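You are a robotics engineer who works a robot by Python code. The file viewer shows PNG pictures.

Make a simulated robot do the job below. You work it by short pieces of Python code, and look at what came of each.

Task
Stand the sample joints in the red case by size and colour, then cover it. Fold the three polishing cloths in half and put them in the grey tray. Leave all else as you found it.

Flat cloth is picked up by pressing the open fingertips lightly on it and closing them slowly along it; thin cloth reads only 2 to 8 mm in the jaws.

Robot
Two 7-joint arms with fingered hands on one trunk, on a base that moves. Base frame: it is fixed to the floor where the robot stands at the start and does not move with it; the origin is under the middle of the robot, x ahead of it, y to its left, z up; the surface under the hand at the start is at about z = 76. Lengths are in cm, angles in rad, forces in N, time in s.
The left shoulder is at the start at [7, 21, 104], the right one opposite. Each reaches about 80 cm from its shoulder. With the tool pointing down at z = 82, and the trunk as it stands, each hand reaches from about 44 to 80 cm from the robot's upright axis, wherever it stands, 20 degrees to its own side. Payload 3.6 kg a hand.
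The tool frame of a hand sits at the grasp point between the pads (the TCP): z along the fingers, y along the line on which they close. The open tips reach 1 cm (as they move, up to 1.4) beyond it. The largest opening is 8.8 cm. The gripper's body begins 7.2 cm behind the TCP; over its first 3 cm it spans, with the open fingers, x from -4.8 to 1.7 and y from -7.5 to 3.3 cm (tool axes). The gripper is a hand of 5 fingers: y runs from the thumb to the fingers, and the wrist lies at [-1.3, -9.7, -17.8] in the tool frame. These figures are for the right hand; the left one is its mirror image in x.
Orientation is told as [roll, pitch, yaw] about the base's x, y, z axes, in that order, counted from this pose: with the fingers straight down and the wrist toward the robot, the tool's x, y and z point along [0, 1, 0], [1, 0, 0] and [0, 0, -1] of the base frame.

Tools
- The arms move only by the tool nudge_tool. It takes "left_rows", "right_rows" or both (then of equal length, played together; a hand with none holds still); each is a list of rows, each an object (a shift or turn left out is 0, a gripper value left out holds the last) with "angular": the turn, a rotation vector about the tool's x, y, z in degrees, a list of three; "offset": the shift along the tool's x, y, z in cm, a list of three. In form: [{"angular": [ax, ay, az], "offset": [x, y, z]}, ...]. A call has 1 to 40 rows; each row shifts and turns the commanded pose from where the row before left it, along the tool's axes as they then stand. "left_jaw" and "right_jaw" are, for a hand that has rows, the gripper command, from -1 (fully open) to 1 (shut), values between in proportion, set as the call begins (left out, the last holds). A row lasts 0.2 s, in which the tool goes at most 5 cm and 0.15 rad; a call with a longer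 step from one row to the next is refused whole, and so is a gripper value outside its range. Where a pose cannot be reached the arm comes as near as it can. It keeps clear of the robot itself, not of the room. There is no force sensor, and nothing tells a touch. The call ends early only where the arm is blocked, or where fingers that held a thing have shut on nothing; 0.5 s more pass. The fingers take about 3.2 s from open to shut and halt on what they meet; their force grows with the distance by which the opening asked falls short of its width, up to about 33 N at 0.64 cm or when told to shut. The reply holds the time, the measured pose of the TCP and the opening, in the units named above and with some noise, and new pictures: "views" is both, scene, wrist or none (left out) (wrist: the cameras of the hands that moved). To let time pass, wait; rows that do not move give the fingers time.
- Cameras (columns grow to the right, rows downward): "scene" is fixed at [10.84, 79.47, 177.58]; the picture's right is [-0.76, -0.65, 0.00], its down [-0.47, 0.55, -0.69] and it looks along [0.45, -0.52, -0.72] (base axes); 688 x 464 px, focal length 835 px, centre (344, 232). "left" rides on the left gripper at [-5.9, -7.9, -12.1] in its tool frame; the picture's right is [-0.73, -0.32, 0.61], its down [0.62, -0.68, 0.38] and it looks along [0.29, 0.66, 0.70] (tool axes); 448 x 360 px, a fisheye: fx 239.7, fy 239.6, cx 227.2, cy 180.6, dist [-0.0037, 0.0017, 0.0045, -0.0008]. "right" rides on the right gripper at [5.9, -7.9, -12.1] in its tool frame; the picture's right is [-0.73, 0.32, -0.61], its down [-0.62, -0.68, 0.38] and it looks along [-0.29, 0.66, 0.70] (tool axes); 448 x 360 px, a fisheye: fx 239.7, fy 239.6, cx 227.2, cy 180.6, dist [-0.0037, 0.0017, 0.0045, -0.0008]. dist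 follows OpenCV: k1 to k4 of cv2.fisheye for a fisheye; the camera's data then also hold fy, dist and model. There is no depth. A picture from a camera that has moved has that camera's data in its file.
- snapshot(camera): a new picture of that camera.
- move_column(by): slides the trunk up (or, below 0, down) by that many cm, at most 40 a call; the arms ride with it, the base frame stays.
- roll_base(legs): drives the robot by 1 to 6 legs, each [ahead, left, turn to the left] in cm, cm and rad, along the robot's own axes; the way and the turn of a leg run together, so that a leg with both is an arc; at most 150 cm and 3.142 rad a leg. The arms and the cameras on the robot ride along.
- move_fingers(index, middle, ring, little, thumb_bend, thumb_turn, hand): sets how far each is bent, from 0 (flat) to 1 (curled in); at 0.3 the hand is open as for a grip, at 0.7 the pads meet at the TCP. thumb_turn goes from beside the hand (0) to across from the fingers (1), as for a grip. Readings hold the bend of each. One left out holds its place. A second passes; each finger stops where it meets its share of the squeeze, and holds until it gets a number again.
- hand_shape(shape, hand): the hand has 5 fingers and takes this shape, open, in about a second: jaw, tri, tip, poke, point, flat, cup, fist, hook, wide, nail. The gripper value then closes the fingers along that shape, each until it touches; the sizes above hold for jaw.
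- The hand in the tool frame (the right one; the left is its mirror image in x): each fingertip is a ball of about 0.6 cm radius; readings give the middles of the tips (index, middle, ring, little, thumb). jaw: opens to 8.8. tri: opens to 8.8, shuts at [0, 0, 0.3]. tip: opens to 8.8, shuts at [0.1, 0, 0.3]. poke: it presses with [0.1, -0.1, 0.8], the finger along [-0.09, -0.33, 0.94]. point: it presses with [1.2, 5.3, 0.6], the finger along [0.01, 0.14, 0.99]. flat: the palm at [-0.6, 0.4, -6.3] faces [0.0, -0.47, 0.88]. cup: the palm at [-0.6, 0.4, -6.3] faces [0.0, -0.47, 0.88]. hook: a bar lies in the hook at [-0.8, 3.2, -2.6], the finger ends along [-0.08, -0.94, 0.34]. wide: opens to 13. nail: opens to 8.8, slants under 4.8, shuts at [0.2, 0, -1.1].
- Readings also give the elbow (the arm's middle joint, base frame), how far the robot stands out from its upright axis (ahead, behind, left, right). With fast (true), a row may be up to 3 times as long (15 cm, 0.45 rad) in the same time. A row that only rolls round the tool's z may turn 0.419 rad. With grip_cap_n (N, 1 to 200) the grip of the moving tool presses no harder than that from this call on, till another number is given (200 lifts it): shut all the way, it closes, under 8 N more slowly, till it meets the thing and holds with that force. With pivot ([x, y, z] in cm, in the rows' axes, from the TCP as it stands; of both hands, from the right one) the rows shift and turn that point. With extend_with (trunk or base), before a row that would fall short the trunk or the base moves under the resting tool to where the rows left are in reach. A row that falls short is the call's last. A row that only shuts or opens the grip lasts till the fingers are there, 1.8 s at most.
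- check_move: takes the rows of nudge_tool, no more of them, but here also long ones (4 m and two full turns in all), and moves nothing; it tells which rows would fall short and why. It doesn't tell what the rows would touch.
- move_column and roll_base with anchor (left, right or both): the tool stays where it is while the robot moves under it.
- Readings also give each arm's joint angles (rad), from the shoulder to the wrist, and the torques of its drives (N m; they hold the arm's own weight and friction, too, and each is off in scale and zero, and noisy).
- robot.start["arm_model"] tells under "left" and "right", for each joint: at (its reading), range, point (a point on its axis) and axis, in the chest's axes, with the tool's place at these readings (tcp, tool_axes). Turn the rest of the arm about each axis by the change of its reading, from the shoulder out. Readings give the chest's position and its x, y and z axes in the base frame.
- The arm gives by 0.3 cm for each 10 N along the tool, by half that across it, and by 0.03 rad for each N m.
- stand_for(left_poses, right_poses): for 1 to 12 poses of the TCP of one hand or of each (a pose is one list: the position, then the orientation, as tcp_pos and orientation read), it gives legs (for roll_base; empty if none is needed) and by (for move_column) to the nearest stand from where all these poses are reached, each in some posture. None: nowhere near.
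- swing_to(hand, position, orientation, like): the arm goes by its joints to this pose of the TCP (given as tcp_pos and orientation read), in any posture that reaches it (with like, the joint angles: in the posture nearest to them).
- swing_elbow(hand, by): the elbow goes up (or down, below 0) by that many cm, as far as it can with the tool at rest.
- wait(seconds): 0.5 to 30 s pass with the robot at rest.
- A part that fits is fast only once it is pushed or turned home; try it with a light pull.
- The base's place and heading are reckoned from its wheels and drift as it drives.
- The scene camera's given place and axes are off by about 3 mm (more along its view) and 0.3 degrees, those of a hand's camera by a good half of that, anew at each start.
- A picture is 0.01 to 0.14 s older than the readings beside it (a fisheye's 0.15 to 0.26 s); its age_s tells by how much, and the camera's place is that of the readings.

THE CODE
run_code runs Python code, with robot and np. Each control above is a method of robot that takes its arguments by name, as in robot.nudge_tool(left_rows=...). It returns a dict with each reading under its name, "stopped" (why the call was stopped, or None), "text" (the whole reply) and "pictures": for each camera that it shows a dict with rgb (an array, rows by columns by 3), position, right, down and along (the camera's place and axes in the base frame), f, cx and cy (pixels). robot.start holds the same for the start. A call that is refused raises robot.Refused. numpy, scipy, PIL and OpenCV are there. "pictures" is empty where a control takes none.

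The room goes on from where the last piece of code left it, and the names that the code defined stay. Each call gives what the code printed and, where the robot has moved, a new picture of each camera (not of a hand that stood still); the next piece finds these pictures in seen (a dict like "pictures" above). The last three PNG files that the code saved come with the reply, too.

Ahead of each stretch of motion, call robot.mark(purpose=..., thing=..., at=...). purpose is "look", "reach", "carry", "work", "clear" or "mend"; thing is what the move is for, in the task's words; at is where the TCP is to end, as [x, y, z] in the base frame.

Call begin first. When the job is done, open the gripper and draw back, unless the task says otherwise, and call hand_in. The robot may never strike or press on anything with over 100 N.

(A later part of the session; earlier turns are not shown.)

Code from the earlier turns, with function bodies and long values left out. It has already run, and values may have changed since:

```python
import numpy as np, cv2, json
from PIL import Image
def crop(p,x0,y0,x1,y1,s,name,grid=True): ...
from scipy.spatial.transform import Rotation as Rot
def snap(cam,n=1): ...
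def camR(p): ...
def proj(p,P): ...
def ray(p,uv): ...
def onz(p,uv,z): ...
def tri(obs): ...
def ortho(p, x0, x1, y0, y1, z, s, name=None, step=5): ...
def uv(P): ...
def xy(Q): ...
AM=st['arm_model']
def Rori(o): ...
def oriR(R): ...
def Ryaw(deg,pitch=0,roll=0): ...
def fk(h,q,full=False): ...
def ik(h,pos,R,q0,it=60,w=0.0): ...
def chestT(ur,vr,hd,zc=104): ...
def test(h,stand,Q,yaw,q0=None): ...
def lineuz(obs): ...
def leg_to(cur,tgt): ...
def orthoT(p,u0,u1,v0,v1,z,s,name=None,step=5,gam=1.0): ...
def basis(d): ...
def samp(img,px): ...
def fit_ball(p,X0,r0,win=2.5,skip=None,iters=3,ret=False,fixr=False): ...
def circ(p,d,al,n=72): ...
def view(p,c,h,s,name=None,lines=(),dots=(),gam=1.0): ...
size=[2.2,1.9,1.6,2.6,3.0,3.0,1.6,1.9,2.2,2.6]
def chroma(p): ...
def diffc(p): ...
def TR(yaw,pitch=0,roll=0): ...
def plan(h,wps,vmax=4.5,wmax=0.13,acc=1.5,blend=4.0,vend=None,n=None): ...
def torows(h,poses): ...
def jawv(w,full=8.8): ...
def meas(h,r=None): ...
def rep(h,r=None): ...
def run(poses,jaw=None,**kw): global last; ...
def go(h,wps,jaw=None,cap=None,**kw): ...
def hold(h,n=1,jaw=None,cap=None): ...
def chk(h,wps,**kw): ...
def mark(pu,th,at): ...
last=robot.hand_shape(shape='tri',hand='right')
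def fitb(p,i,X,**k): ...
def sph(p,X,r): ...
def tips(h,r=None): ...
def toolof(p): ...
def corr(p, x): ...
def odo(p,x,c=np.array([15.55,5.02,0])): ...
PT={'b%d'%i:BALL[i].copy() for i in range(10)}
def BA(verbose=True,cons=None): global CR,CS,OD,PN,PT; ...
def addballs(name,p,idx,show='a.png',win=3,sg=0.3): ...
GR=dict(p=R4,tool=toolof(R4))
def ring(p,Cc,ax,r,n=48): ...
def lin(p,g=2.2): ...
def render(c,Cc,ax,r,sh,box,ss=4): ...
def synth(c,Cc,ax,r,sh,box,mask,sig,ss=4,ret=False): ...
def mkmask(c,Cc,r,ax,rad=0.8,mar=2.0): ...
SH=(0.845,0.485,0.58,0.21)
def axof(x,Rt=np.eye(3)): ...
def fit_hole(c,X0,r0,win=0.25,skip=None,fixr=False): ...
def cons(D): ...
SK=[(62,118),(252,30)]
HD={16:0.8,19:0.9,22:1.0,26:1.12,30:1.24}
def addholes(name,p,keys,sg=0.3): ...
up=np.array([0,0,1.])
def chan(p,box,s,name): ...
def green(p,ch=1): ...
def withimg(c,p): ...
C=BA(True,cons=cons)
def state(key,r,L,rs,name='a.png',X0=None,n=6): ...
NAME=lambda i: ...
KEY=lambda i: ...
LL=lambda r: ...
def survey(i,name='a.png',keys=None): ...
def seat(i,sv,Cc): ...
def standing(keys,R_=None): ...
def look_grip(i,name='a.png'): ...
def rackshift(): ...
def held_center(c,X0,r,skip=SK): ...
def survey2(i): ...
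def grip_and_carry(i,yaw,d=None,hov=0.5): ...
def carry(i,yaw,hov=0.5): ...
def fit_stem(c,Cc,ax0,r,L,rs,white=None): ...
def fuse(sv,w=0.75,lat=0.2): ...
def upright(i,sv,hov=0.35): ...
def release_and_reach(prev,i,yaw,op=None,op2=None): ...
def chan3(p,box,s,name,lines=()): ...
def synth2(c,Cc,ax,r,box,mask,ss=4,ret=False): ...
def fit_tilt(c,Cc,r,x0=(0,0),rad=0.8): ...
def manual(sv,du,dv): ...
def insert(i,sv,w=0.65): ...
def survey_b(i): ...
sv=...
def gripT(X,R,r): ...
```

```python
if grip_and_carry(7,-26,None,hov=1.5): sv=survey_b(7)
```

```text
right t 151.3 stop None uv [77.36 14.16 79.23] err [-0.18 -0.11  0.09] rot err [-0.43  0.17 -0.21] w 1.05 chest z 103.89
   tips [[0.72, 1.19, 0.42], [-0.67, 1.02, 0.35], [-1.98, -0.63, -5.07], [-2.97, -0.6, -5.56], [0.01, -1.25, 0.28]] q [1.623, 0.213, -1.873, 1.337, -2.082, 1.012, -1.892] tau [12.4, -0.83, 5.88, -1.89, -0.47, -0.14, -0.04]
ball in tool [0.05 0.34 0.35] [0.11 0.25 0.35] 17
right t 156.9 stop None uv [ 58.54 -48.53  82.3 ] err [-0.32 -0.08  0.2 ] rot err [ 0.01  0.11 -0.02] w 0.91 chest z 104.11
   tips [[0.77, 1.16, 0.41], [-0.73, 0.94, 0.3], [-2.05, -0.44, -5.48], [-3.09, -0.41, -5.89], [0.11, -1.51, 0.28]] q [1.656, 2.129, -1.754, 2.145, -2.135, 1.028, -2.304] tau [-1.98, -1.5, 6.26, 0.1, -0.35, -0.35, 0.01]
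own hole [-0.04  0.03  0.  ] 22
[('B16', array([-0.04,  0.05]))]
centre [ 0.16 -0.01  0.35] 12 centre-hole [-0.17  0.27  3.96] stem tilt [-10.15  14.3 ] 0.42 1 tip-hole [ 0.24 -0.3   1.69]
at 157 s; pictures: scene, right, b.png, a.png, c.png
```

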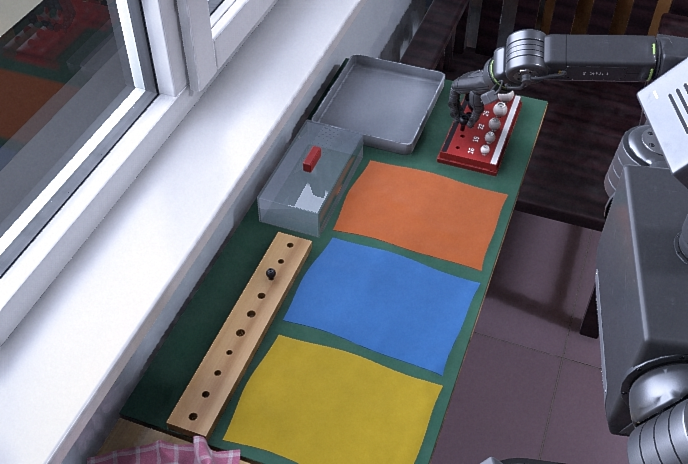

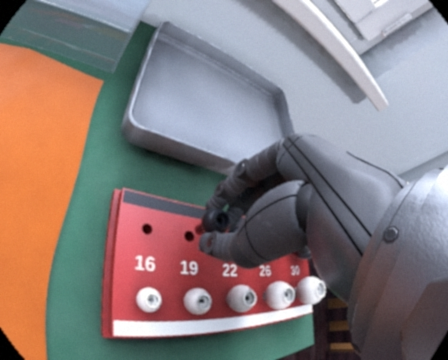

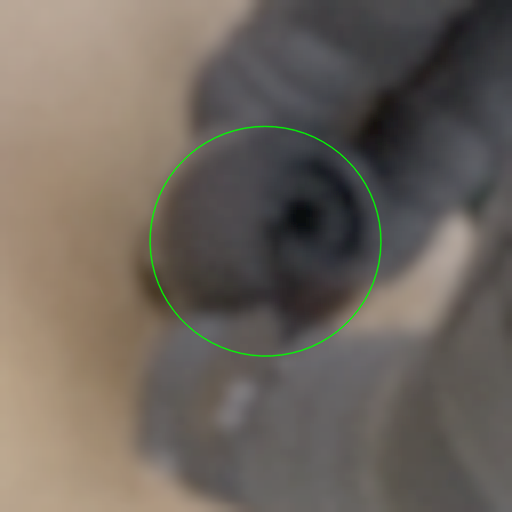

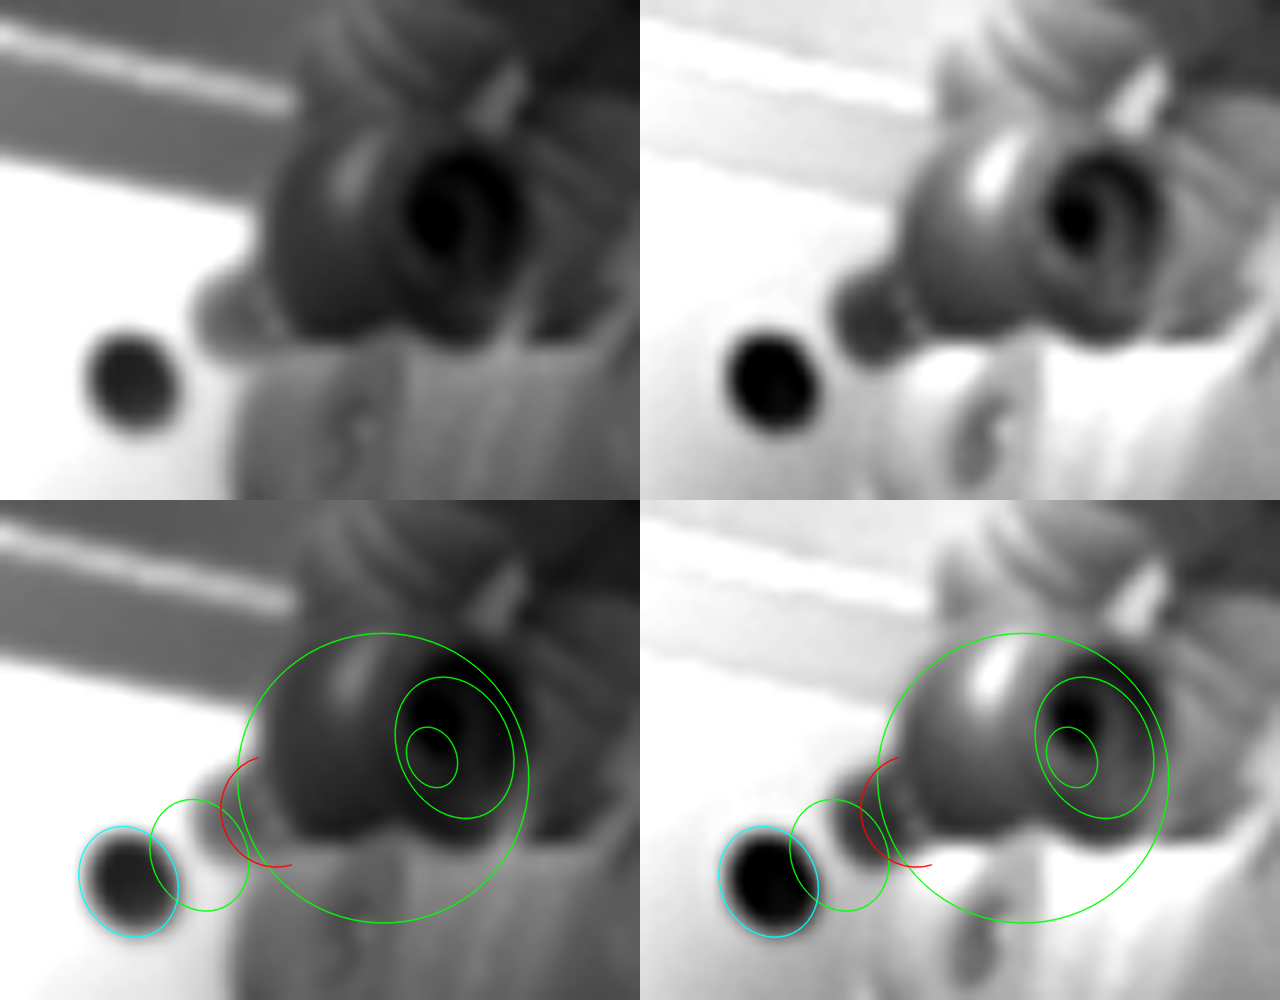

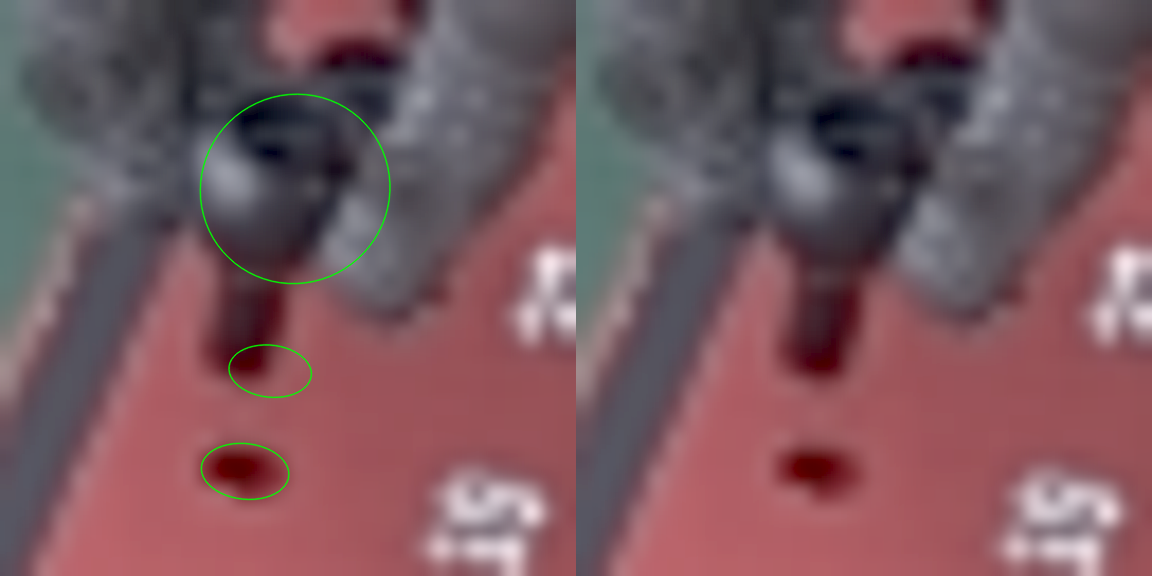

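```python
def refit(i,sv,px):
    r=size[i]/2; R_=sv['R']; c=corr(R_,CR); pt,Rt=toolof(R_); Cc=onz(c,px,sv['C'][2]); H=sv['H']; GR['X0']=Rt.T@(Cc-pt)
    rs=HD[round(size[i]*10)]/2-0.04; fs=fit_stem(c,Cc,up,r,LL(r),rs,white=False)
    print('centre',GR['X0'],'centre-hole',uv(Cc-H),'stem tilt',fs['x'],round(fs['rs'],2),fs['n'],'tip-hole',uv(fs['tip']-H))
    ax=fs['ax']
    chan3(R_,(176,198,240,248),8,'a.png',lines=[sph(c,Cc,r),fs['out'],ring(c,Cc+ax*r*SH[0],ax,r*SH[1]),ring(c,Cc+ax*r*SH[2],ax,r*SH[3])])
    cs=C['S']; off=PT[KEY(i)]-H
    view(sv['S'],proj(cs,Cc)+[0,6],16,18,'c.png',lines=[sph(cs,Cc+off,r),ring(cs,fs['tip']+off,up,rs),ring(cs,PT[KEY(i)],up,rs+.04)],gam=0.6)
    return dict(sv,C=Cc,tip=fs['tip'],tips=fs['tip'])
sv=refit(7,sv,(215.1,222.4))
```

```text
centre [0.16 0.24 0.35] centre-hole [0.05 0.17 3.96] stem tilt [-2.6  3.7] 0.36 28 tip-hole [0.16 0.02 1.6 ]
at 157 s; pictures: a.png, c.png
```

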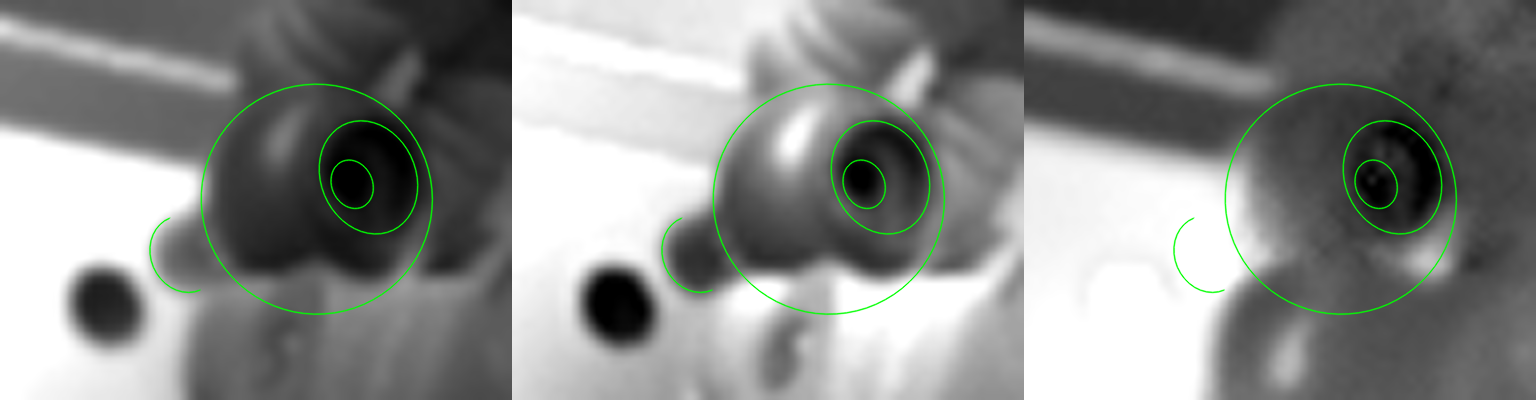

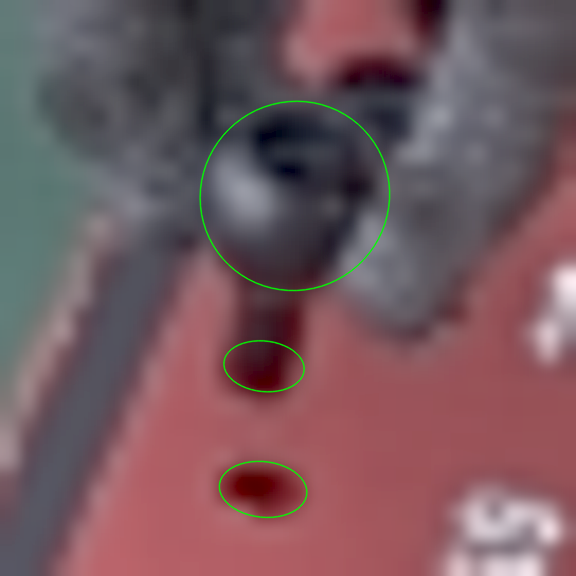

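```python
def held_center(c,X0,r,skip=SK):
    px=proj(c,X0); white=np.median(c['rgb'][int(px[1])-3:int(px[1])+4,int(px[0])-7:int(px[0])-2,1])>115
    f=fit_ball(lin(c),X0,r*0.99,win=3.5 if white else 1.8,skip=skip if white else [(0,150),(250,359)],fixr=True,iters=3 if white else 2)
    return onz(c,f['c'],X0[2]),f
insert(7,manual(sv,0.14,0.07))
```

```text
right t 158.3 stop None uv [ 58.4  -48.6   80.35] err [-0.32 -0.07  0.2 ] rot err [ 0.01  0.11 -0.02] w 0.88 chest z 103.88
   tips [[0.77, 1.16, 0.41], [-0.68, 0.99, 0.43], [-2.05, -0.44, -5.48], [-3.09, -0.41, -5.89], [-0.03, -1.25, 0.35]] q [1.649, 2.128, -1.81, 2.135, -2.178, 0.979, -2.276] tau [-2.15, -1.6, 7.15, 0.17, -0.2, -0.37, -0.09]
gave -0.00 centre [0.16 0.28 0.35] 15 centre-hole [-0.06  0.07  2.02]
right t 159.3 stop None uv [ 58.44 -48.64  79.56] err [-0.32 -0.06  0.28] rot err [ 0.01  0.11 -0.02] w 0.88 chest z 103.89
   tips [[0.77, 1.16, 0.41], [-0.71, 0.9, 0.37], [-2.05, -0.44, -5.48], [-3.09, -0.41, -5.89], [-0.03, -1.25, 0.35]] q [1.644, 2.121, -1.834, 2.128, -2.199, 0.955, -2.258] tau [-2.01, -2.85, 5.66, -0.43, -0.23, -0.5, 0.04]
gave 0.08 centre [0.14 0.25 0.35] centre-hole [-0.04  0.02  1.24] expected z 1.29 socket [0.01 0.  ]
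at 159 s; pictures: scene, right, b.png, c.png
```

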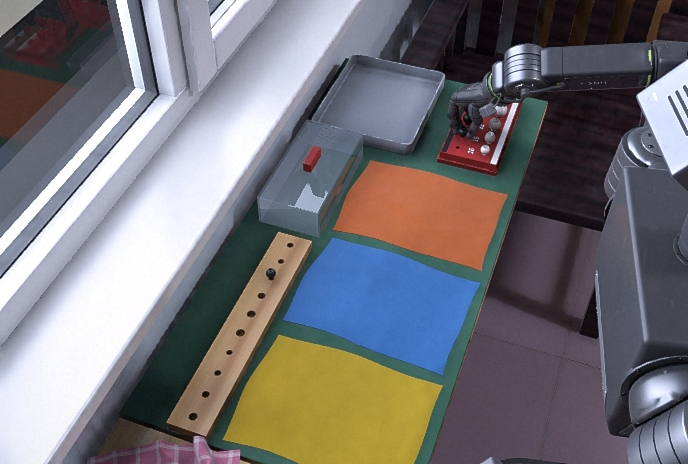

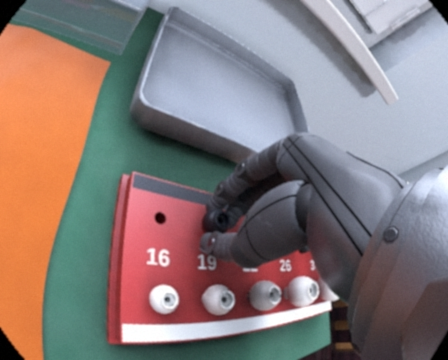

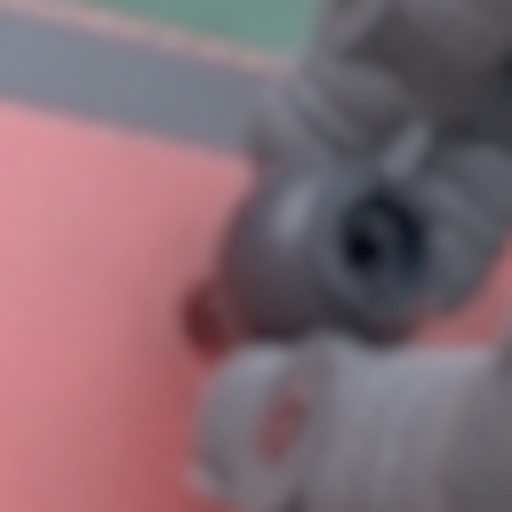

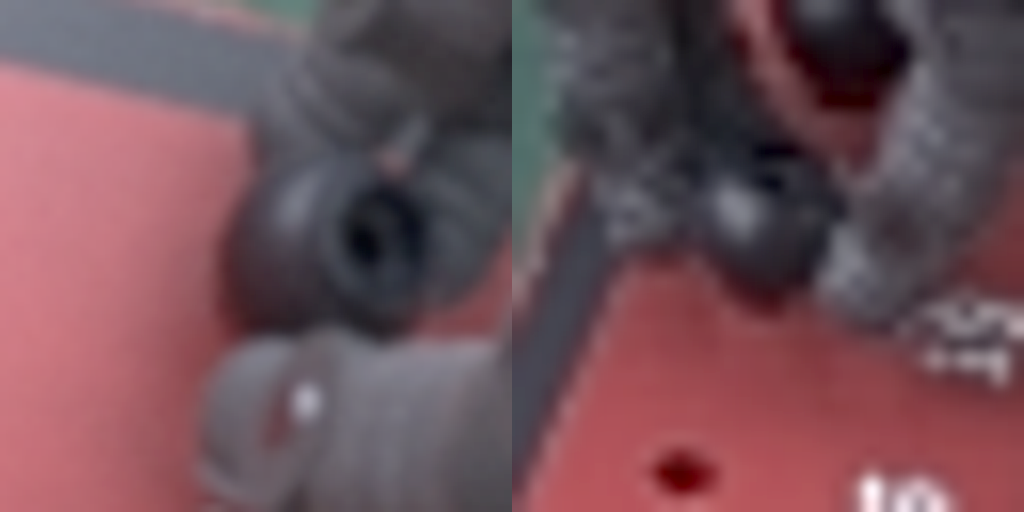

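```python
def gripT(X,R,r):
    return X-R@np.array([0.12,0.24,0.3])
ERR_RACK=xy([-0.14,-0.09,0.06])
release_and_reach(7,2,8,op=3.2)
d=look_grip(2)
```

```text
right t 160.5 stop None uv [ 58.48 -48.64  79.62] err [-0.28 -0.06  0.21] rot err [ 0.01  0.11 -0.02] w 2.55 chest z 103.89
   tips [[0.81, 2.18, 0.43], [-0.69, 2.24, 0.35], [-2.12, -0.57, -5.1], [-3.09, -0.59, -5.63], [-0.11, -2.16, 0.27]] q [1.642, 2.121, -1.831, 2.128, -2.197, 0.956, -2.26] tau [-1.4, -2.37, 6.34, 0.26, -0.38, -0.49, -0.03]
right t 165.3 stop None uv [77.52 -4.84 79.11] err [-0.25 -0.12  0.13] rot err [-0.1  -0.18 -0.38] w 2.87 chest z 103.59
   tips [[0.81, 2.18, 0.43], [-0.69, 2.24, 0.35], [-2.18, -0.63, -4.6], [-3.08, -0.73, -5.15], [-0.07, -2.35, 0.26]] q [1.55, 0.77, -1.752, 1.775, -2.26, 1.136, -1.848] tau [10.82, -0.07, 6.58, -0.55, -0.45, -0.18, 0.0]
seen - known [-0.05 -0.15  0.  ] 48 ball in tool [0.01 0.3  0.38]
to go [ 0.07 -0.1  -0.08]
at 165 s; pictures: scene, right, a.png
```

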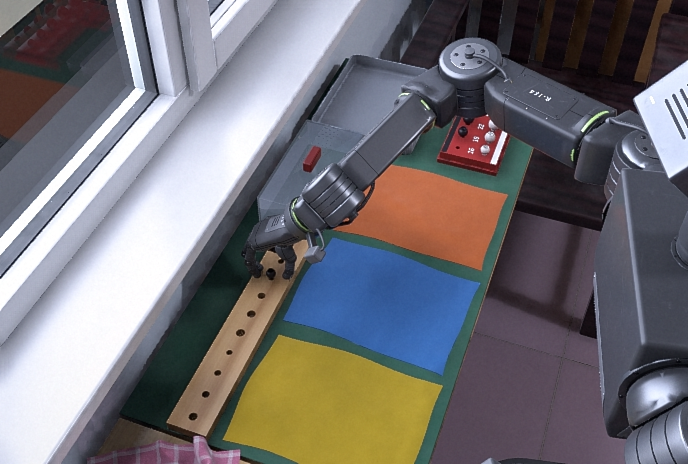

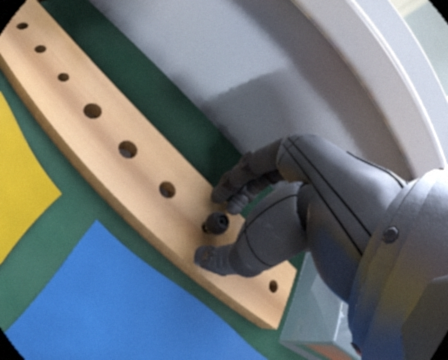

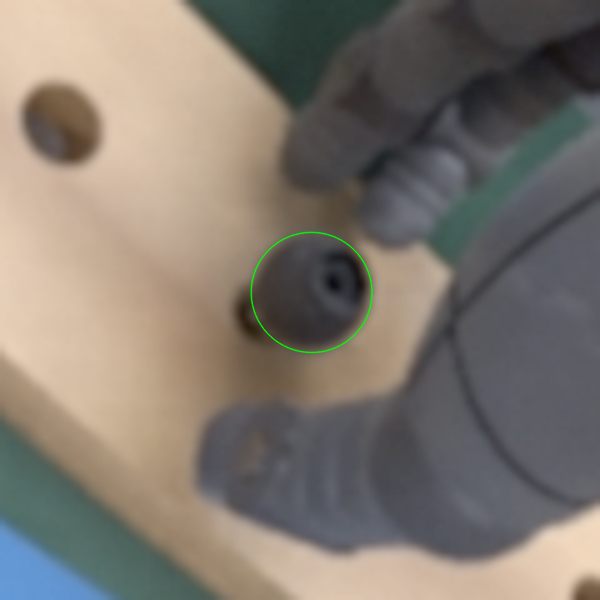

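```python
if grip_and_carry(2,-25,d*1.1,hov=1.4): sv=survey_b(2)
```

```text
right t 165.8 stop None uv [77.68 -4.96 79.05] err [-0.18 -0.13  0.16] rot err [-0.1  -0.18 -0.38] w 2.87 chest z 103.59
   tips [[0.81, 2.18, 0.43], [-0.69, 2.24, 0.35], [-2.18, -0.63, -4.6], [-3.08, -0.73, -5.15], [-0.07, -2.35, 0.26]] q [1.55, 0.771, -1.752, 1.768, -2.258, 1.131, -1.854] tau [10.6, -0.09, 6.85, -0.7, -0.43, -0.29, -0.01]
right t 168.2 stop None uv [77.67 -4.95 79.05] err [-0.19 -0.13  0.16] rot err [-0.1  -0.18 -0.38] w 0.73 chest z 103.59
   tips [[0.76, 1.04, 0.26], [-0.72, 0.03, 0.21], [-2.03, -0.59, -4.91], [-2.96, -0.68, -5.56], [0.05, -1.09, 0.16]] q [1.55, 0.771, -1.752, 1.768, -2.258, 1.131, -1.852] tau [10.18, -0.91, 6.76, -0.6, -0.46, -0.17, 0.03]
ball in tool [0.14 0.17 0.32] [0.09 0.06 0.32] 2
right t 172.6 stop None uv [ 58.6  -45.25  82.  ] err [-0.34 -0.14  0.18] rot err [ 0.12  0.1  -0.1 ] w 0.38 chest z 103.95
   tips [[0.8, 0.88, 0.47], [-0.62, -0.15, 0.11], [-2.09, -0.46, -5.51], [-3.06, -0.47, -5.91], [0.07, -1.22, 0.25]] q [1.609, 2.103, -1.744, 2.236, -2.187, 1.047, -2.187] tau [-1.73, -1.5, 5.98, -0.15, -0.33, -0.41, 0.01]
own hole [-0.   -0.07  0.  ] 22
[]
centre [0.14 0.18 0.32] 8 centre-hole [0.06 0.08 3.71] stem tilt [-5.03 -2.77] 0.35 28 tip-hole [0.26 0.19 1.49]
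at 173 s; pictures: scene, right, b.png, a.png, c.png
```

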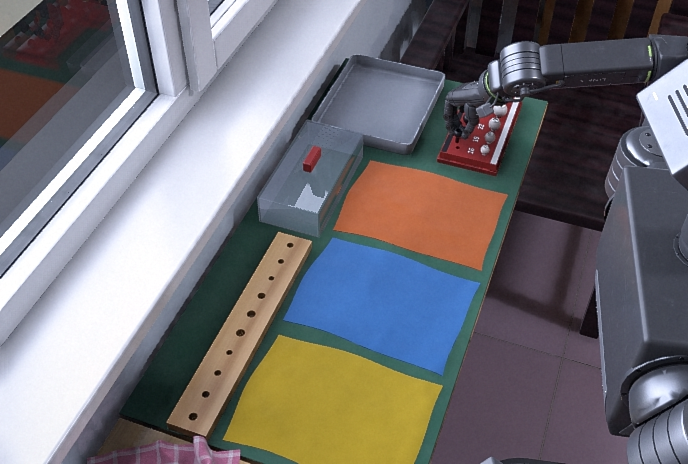

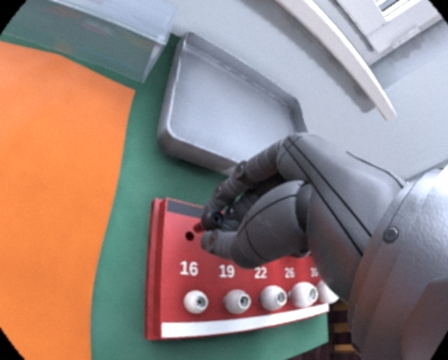

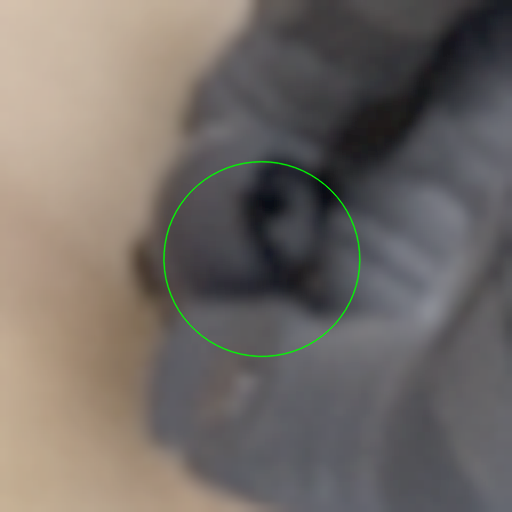

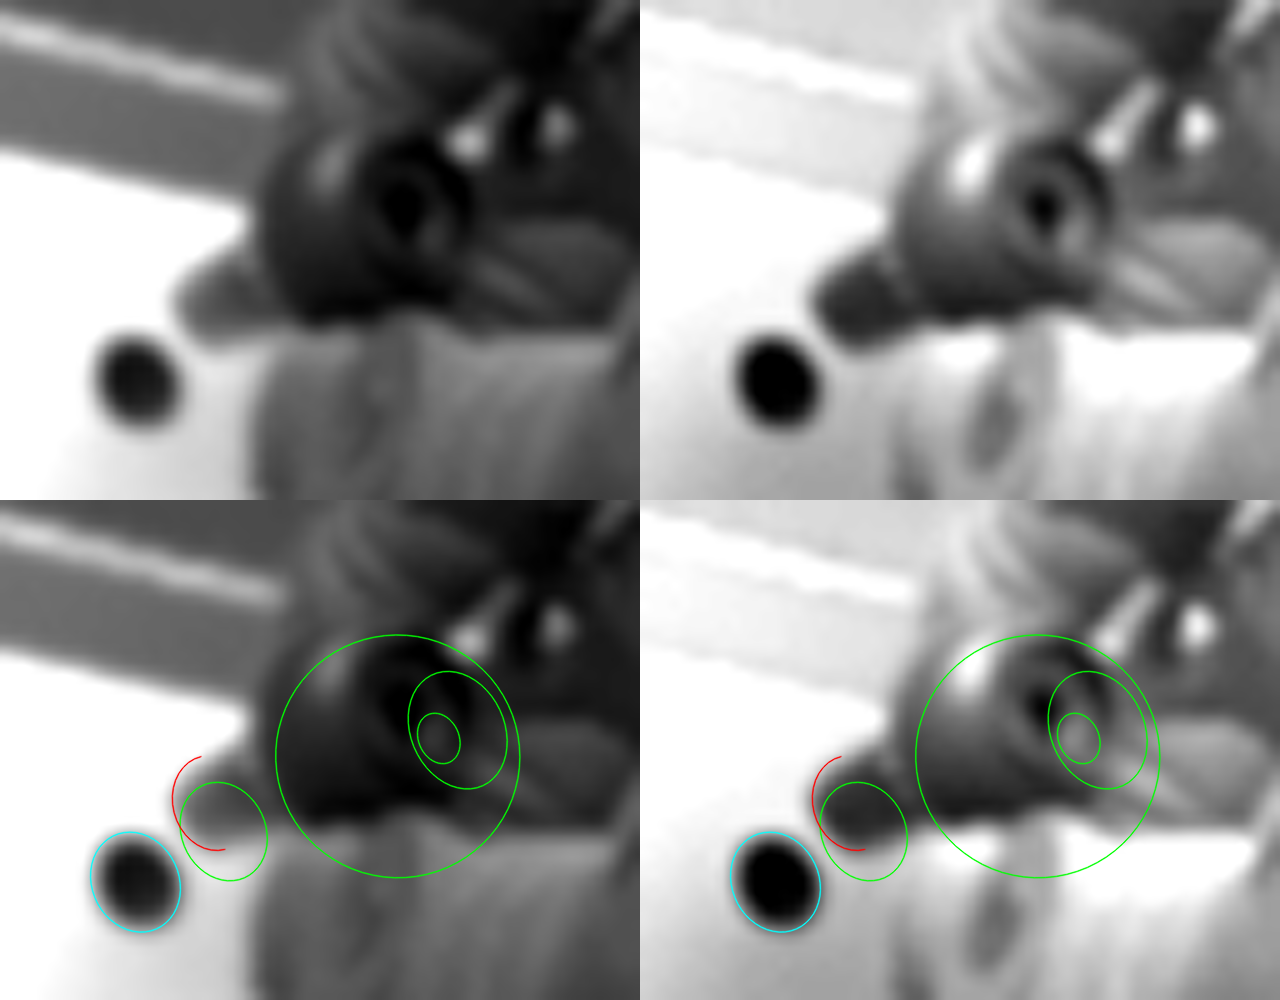

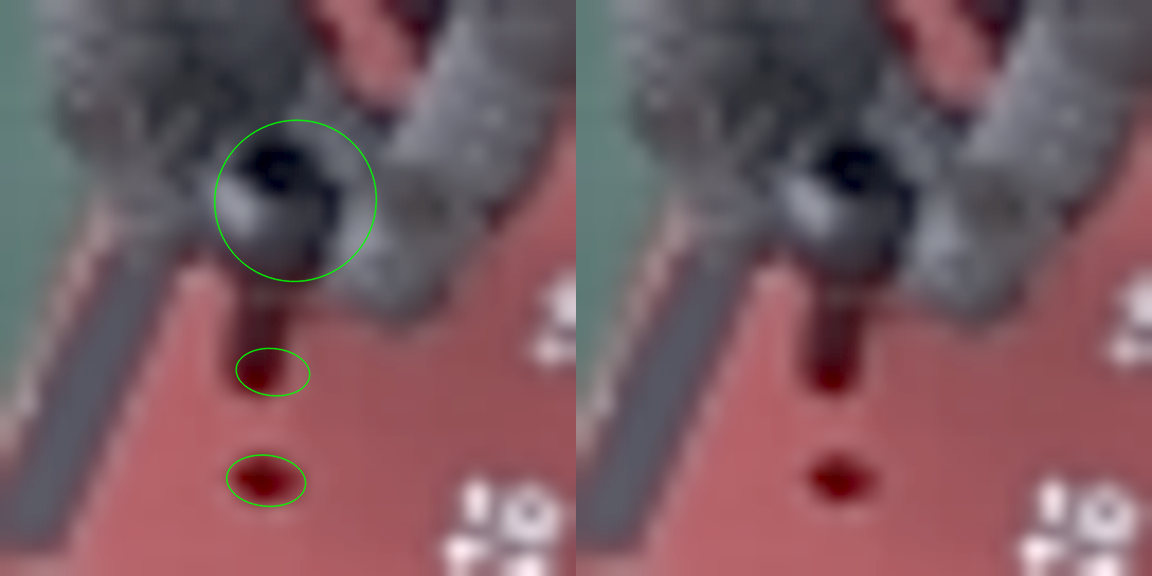

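```python
sv=refit(2,sv,(212.2,220.7))
```

```text
centre [0.42 0.18 0.32] centre-hole [0.18 0.33 3.71] stem tilt [-1.53  3.99] 0.35 30 tip-hole [0.24 0.17 1.49]
at 173 s; pictures: a.png, c.png
```

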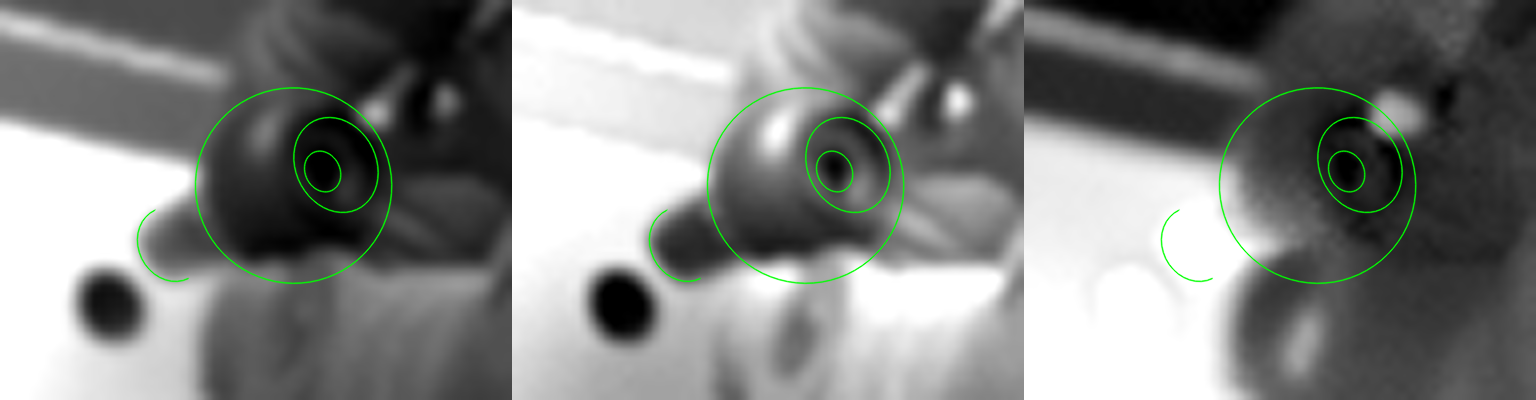

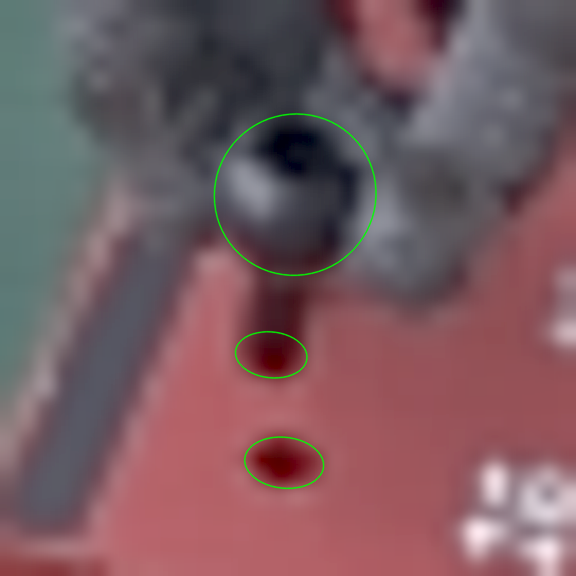

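```python
insert(2,manual(sv,0.22,0.21))
```

```text
right t 173.9 stop None uv [ 58.41 -45.44  80.22] err [-0.3  -0.11  0.24] rot err [0.12 0.1  0.02] w 0.24 chest z 103.95
   tips [[0.8, 0.88, 0.47], [-0.74, -0.15, 0.22], [-2.09, -0.46, -5.51], [-3.06, -0.47, -5.91], [0.08, -1.16, 0.29]] q [1.593, 2.101, -1.798, 2.224, -2.239, 0.993, -2.155] tau [-1.74, -2.02, 6.03, -0.37, -0.44, -0.58, -0.01]
gave 0.06 centre [0.46 0.19 0.32] 15 centre-hole [0.02 0.17 1.9 ]
right t 175.1 stop None uv [ 58.39 -45.5   79.45] err [-0.31 -0.04  0.37] rot err [ 0.1  -0.12  0.02] w 0.24 chest z 103.96
   tips [[0.8, 0.88, 0.47], [-0.64, -0.2, 0.11], [-2.09, -0.46, -5.51], [-3.06, -0.47, -5.91], [0.08, -1.16, 0.29]] q [1.587, 2.096, -1.824, 2.215, -2.265, 0.967, -2.136] tau [-2.31, -0.36, 4.1, 0.05, -0.01, 0.03, -0.03]
gave 0.13 centre [0.47 0.22 0.32] centre-hole [0.01 0.11 1.16] expected z 1.15 socket [-3.94  3.69]
at 175 s; pictures: scene, right, b.png, c.png
```

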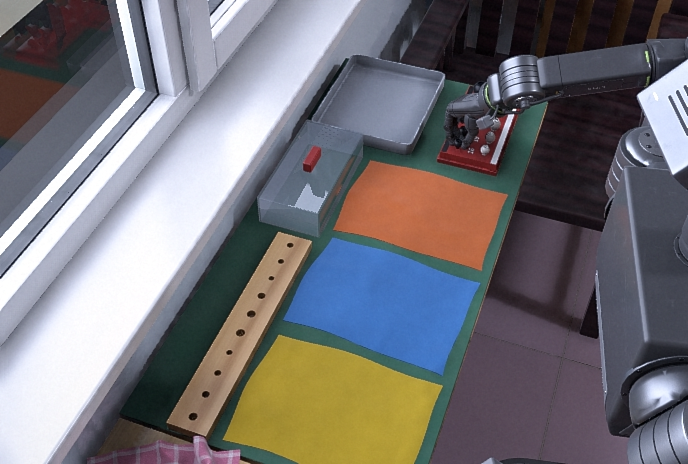

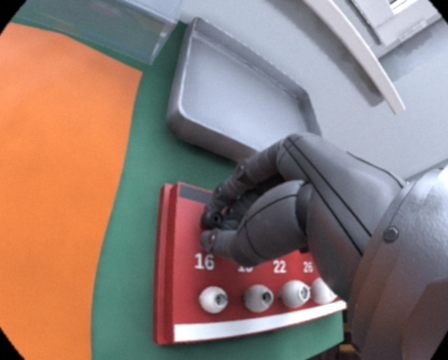

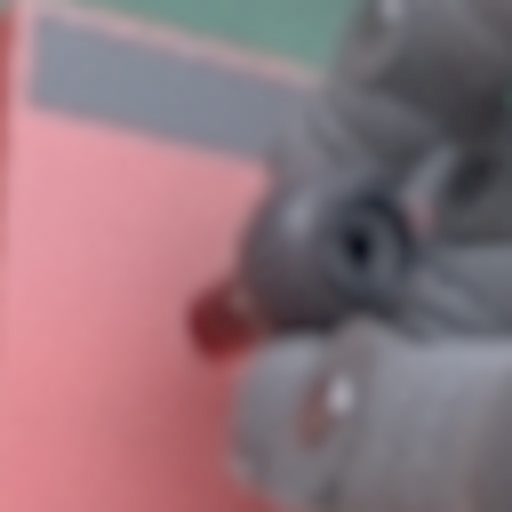

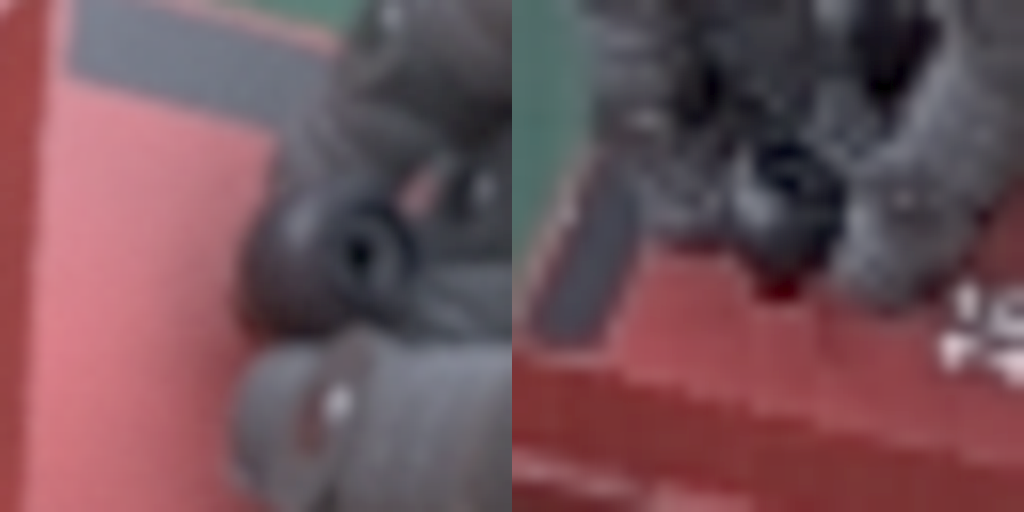

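```python
def test2(h,stand,Q,R,q0=None):
    c,Rc=chestT(*stand); best=None
    for q00 in ([q0] if q0 is not None else [[1.6,1.5,-1.7,1.9,-2.0,1.0,-2.2] if h=='right' else [1.6,1.5,1.7,1.9,2.0,-1.0,2.2]]):
        q,e,m=ik(h,Rc.T@(xy(Q)-c),Rc.T@R,q00,it=50)
    return q,e,m
print('cover')
for stand in [(12,-22,20,104),(14,-25,20,104),(14,-20,20,104),(16,-20,15,104),(14,-25,25,104),(14,-30,30,104),(14,-22,20,110)]:
    print(stand,['%.1f/%.2f'%test2('right',stand,Q,TR(0))[1:] for Q in [(81,-28,82.5),(81,-28,91),(56.5,-53.5,91),(56.5,-53.5,83)]])
print('cloth picks (v centre 0)')
for stand in [(8,0,20,104),(12,0,20,104),(16,0,20,104),(12,0,20,112),(16,0,20,112),(12,8,20,108),(12,15,20,108),(12,15,5,108)]:
    print(stand,['%.1f/%.2f'%test2(h,stand,Q,TR(y))[1:] for h,Q,y in [('right',(60.7,-7.5,76.5),10),('right',(60.7,-7.5,93),10),('left',(60.7,7.5,76.5),-10),('left',(60.7,7.5,93),-10)]])
print('tray')
for stand in [(16,-40,20,104),(20,-40,20,104),(20,-40,5,104),(20,-35,5,104),(20,-30,0,104),(20,-30,-10,104),(22,-25,0,104),(20,-40,10,110)]:
    print(stand,['%.1f/%.2f'%test2(h,stand,Q,TR(y))[1:] for h,Q,y in [('right',(85,-61,92),10),('right',(71,-61,78),10),('left',(85,-46,92),-10),('left',(71,-46,78),-10)]])
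print(last['left_joint angles'],last['left_elbow'],last['left_tcp_pos'])
```

```text
cover
(12, -22, 20, 104) ['0.0/0.44', '0.0/0.36', '0.0/0.17', '0.0/0.24']
(14, -25, 20, 104) ['0.0/0.41', '0.0/0.35', '0.0/0.12', '0.0/0.13']
(14, -20, 20, 104) ['0.0/0.43', '0.0/0.36', '0.0/0.18', '0.0/0.20']
(16, -20, 15, 104) ['0.0/0.44', '0.0/0.37', '0.0/0.19', '0.0/0.19']
(14, -25, 25, 104) ['0.0/0.40', '0.0/0.34', '0.0/0.08', '0.0/0.08']
(14, -30, 30, 104) ['0.0/0.36', '0.0/0.31', '0.8/0.00', '1.3/0.00']
(14, -22, 20, 110) ['0.0/0.49', '0.0/0.41', '0.0/0.17', '0.0/0.22']
cloth picks (v centre 0)
(8, 0, 20, 104) ['0.0/0.36', '0.0/0.33', '42.1/0.00', '44.0/0.00']
(12, 0, 20, 104) ['0.0/0.30', '0.0/0.31', '45.5/0.00', '43.1/0.00']
(16, 0, 20, 104) ['0.0/0.24', '0.0/0.27', '64.7/0.00', '47.0/0.00']
(12, 0, 20, 112) ['0.0/0.25', '0.0/0.31', '29.2/0.00', '29.4/0.00']
(16, 0, 20, 112) ['0.0/0.18', '0.0/0.24', '26.0/0.00', '29.2/0.00']
(12, 8, 20, 108) ['0.0/0.33', '0.0/0.29', '33.9/0.00', '39.4/0.00']
(12, 15, 20, 108) ['0.0/0.39', '0.0/0.29', '39.4/0.00', '48.8/0.00']
(12, 15, 5, 108) ['0.0/0.50', '0.0/0.42', '32.6/0.00', '35.1/0.00']
tray
(16, -40, 20, 104) ['0.0/0.30', '0.0/0.49', '60.1/0.00', '54.5/0.00']
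(20, -40, 20, 104) ['0.0/0.41', '0.0/0.44', '61.1/0.00', '55.2/0.00']
(20, -40, 5, 104) ['0.0/0.25', '0.0/0.52', '40.5/0.00', '36.1/0.00']
(20, -35, 5, 104) ['0.0/0.12', '0.0/0.58', '46.0/0.00', '48.5/0.00']
(20, -30, 0, 104) ['3.0/0.00', '0.0/0.48', '43.7/0.00', '48.5/0.00']
(20, -30, -10, 104) ['6.1/0.00', '0.0/0.35', '30.1/0.00', '28.2/0.00']
(22, -25, 0, 104) ['4.2/0.00', '0.0/0.32', '50.0/0.00', '66.9/0.00']
(20, -40, 10, 110) ['0.0/0.38', '0.0/0.48', '45.0/0.00', '35.3/0.00']
[-1.089, 1.37, 1.522, 2.452, 1.429, -1.412, 0.691] [-8.4, 51.0, 102.3] [27.81, 53.45, 94.91]
at 175 s; pictures: none, as the robot has not moved
```

```python
rng=np.random.default_rng(0)
c,Rc=chestT(12,0,20,104); rg=np.array(AM['left']['range'])
for k in range(16):
    q,e,m=ik('left',Rc.T@(xy((60.7,7.5,76.5))-c),Rc.T@TR(-10),rng.uniform(rg[:,0],rg[:,1]),it=80)
    if e<0.1: print(q,round(m,2),fk('left',q,True)[2][3])
q,e,m=ik('left',Rc.T@(xy((60.7,7.5,76.5))-c),Rc.T@TR(-10),last['left_joint angles'],it=80); print('from now',q,e,m,fk('left',q,True)[2][3])
q,e,m=test2('right',(12,0,20,104),(60.7,-7.5,76.5),TR(10)); print('right',q,fk('right',q,True)[2][3])
```

```text
[ 1.52  0.67 -1.85  2.07 -2.42  1.18 -1.67] 0.23 [32.49 37.8  -2.01]
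[ 1.63  0.64 -1.97  2.07 -2.4   1.12 -1.6 ] 0.3 [33.   37.11  0.46]
[ 1.64  0.64 -1.98  2.07 -2.4   1.11 -1.59] 0.3 [33.04 37.05  0.66]
[ 1.72  0.6  -2.08  2.07 -2.39  1.06 -1.52] 0.36 [33.39 36.24  2.7 ]
from now [-1.15  2.57  0.82  2.08  0.76 -0.91  1.81] 5.561612612654762 0.0 [32.15 35.82  9.24]
right [ 1.65  0.63 -1.99  2.07 -2.4   1.11 -1.58] [ 33.21 -37.02   0.83]
at 175 s; pictures: none, as the robot has not moved
```

```python
Sc=withimg(C['S'],snap('scene',10)); Rc_=corr(snap('right',10),CR)
def boxP(cu,cv,yaw,wu,wv,z0,z1):
    Q=Rot.from_euler('z',yaw,degrees=True).as_matrix()
    P=np.array([[a*wu/2,b*wv/2,z] for z in (z0,z1) for a,b in ((-1,1),(1,1),(1,-1),(-1,-1))])   # NL FL FR NR, bottom then top
    return xy(P@Q.T+[cu,cv,0])
EDG=[(0,1),(1,2),(2,3),(3,0),(4,5),(5,6),(6,7),(7,4),(0,4),(1,5),(2,6),(3,7)]
def boxL(c,P,edges=EDG): return [proj(c,P[a]+np.linspace(0,1,20)[:,None]*(P[b]-P[a])) for a,b in edges]
def viewbox(p,box,s,name=None,lines=(),dots=(),gam=1.0):
    x0,y0,x1,y1=box
    a=np.array(Image.fromarray(p['rgb']).crop(box).resize(((x1-x0)*s,(y1-y0)*s),Image.BICUBIC)); a=(255*(a/255.)**gam).astype(np.uint8)
    T=lambda q:(((np.asarray(q)-[x0,y0]+0.5)*s-0.5)*16).round().astype(np.int32)
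    for L in lines:
        col_=(255,255,0)
        if isinstance(L,tuple): L,col_=L
        cv2.polylines(a,[T(L)],False,col_,1,cv2.LINE_AA,4)
    for q in dots: cv2.circle(a,tuple(int(z) for z in T(q)),20,(255,0,255),-1,cv2.LINE_AA,4)
    for x in range((x0//20+1)*20,x1,20): cv2.putText(a,'|%d'%x,(int((x-x0+.5)*s)-2,11),0,0.38,(0,255,255),1)
    for y in range((y0//20+1)*20,y1,20): cv2.putText(a,'_%d'%y,(0,int((y-y0+.5)*s)-2),0,0.38,(0,255,255),1)
    if name: Image.fromarray(a).save(name)
    return a
cov=boxP(80.4,-28.3,0.6,11,22.2,75.8,81.3); han=boxP(80.4,-28.3,0.6,1.4,4.5,81.3,83.0)
a=viewbox(Sc,(245,110,375,245),6,lines=boxL(Sc,cov)+boxL(Sc,han)); b=viewbox(Sc,(245,110,375,245),6)
Image.fromarray(np.hstack([a,b])).save('a.png')
c=C['R5']; a=viewbox(c,(0,0,200,110),6,lines=boxL(c,cov)+boxL(c,han)); b=viewbox(c,(0,0,200,110),6); Image.fromarray(np.vstack([a,b])).save('b.png')
c=C['R1']; a=viewbox(c,(225,260,345,360),6,lines=boxL(c,cov)+boxL(c,han)); b=viewbox(c,(225,260,345,360),6); Image.fromarray(np.hstack([a,b])).save('c.png')
```

```text
at 175 s; pictures: a.png, b.png, c.png
```

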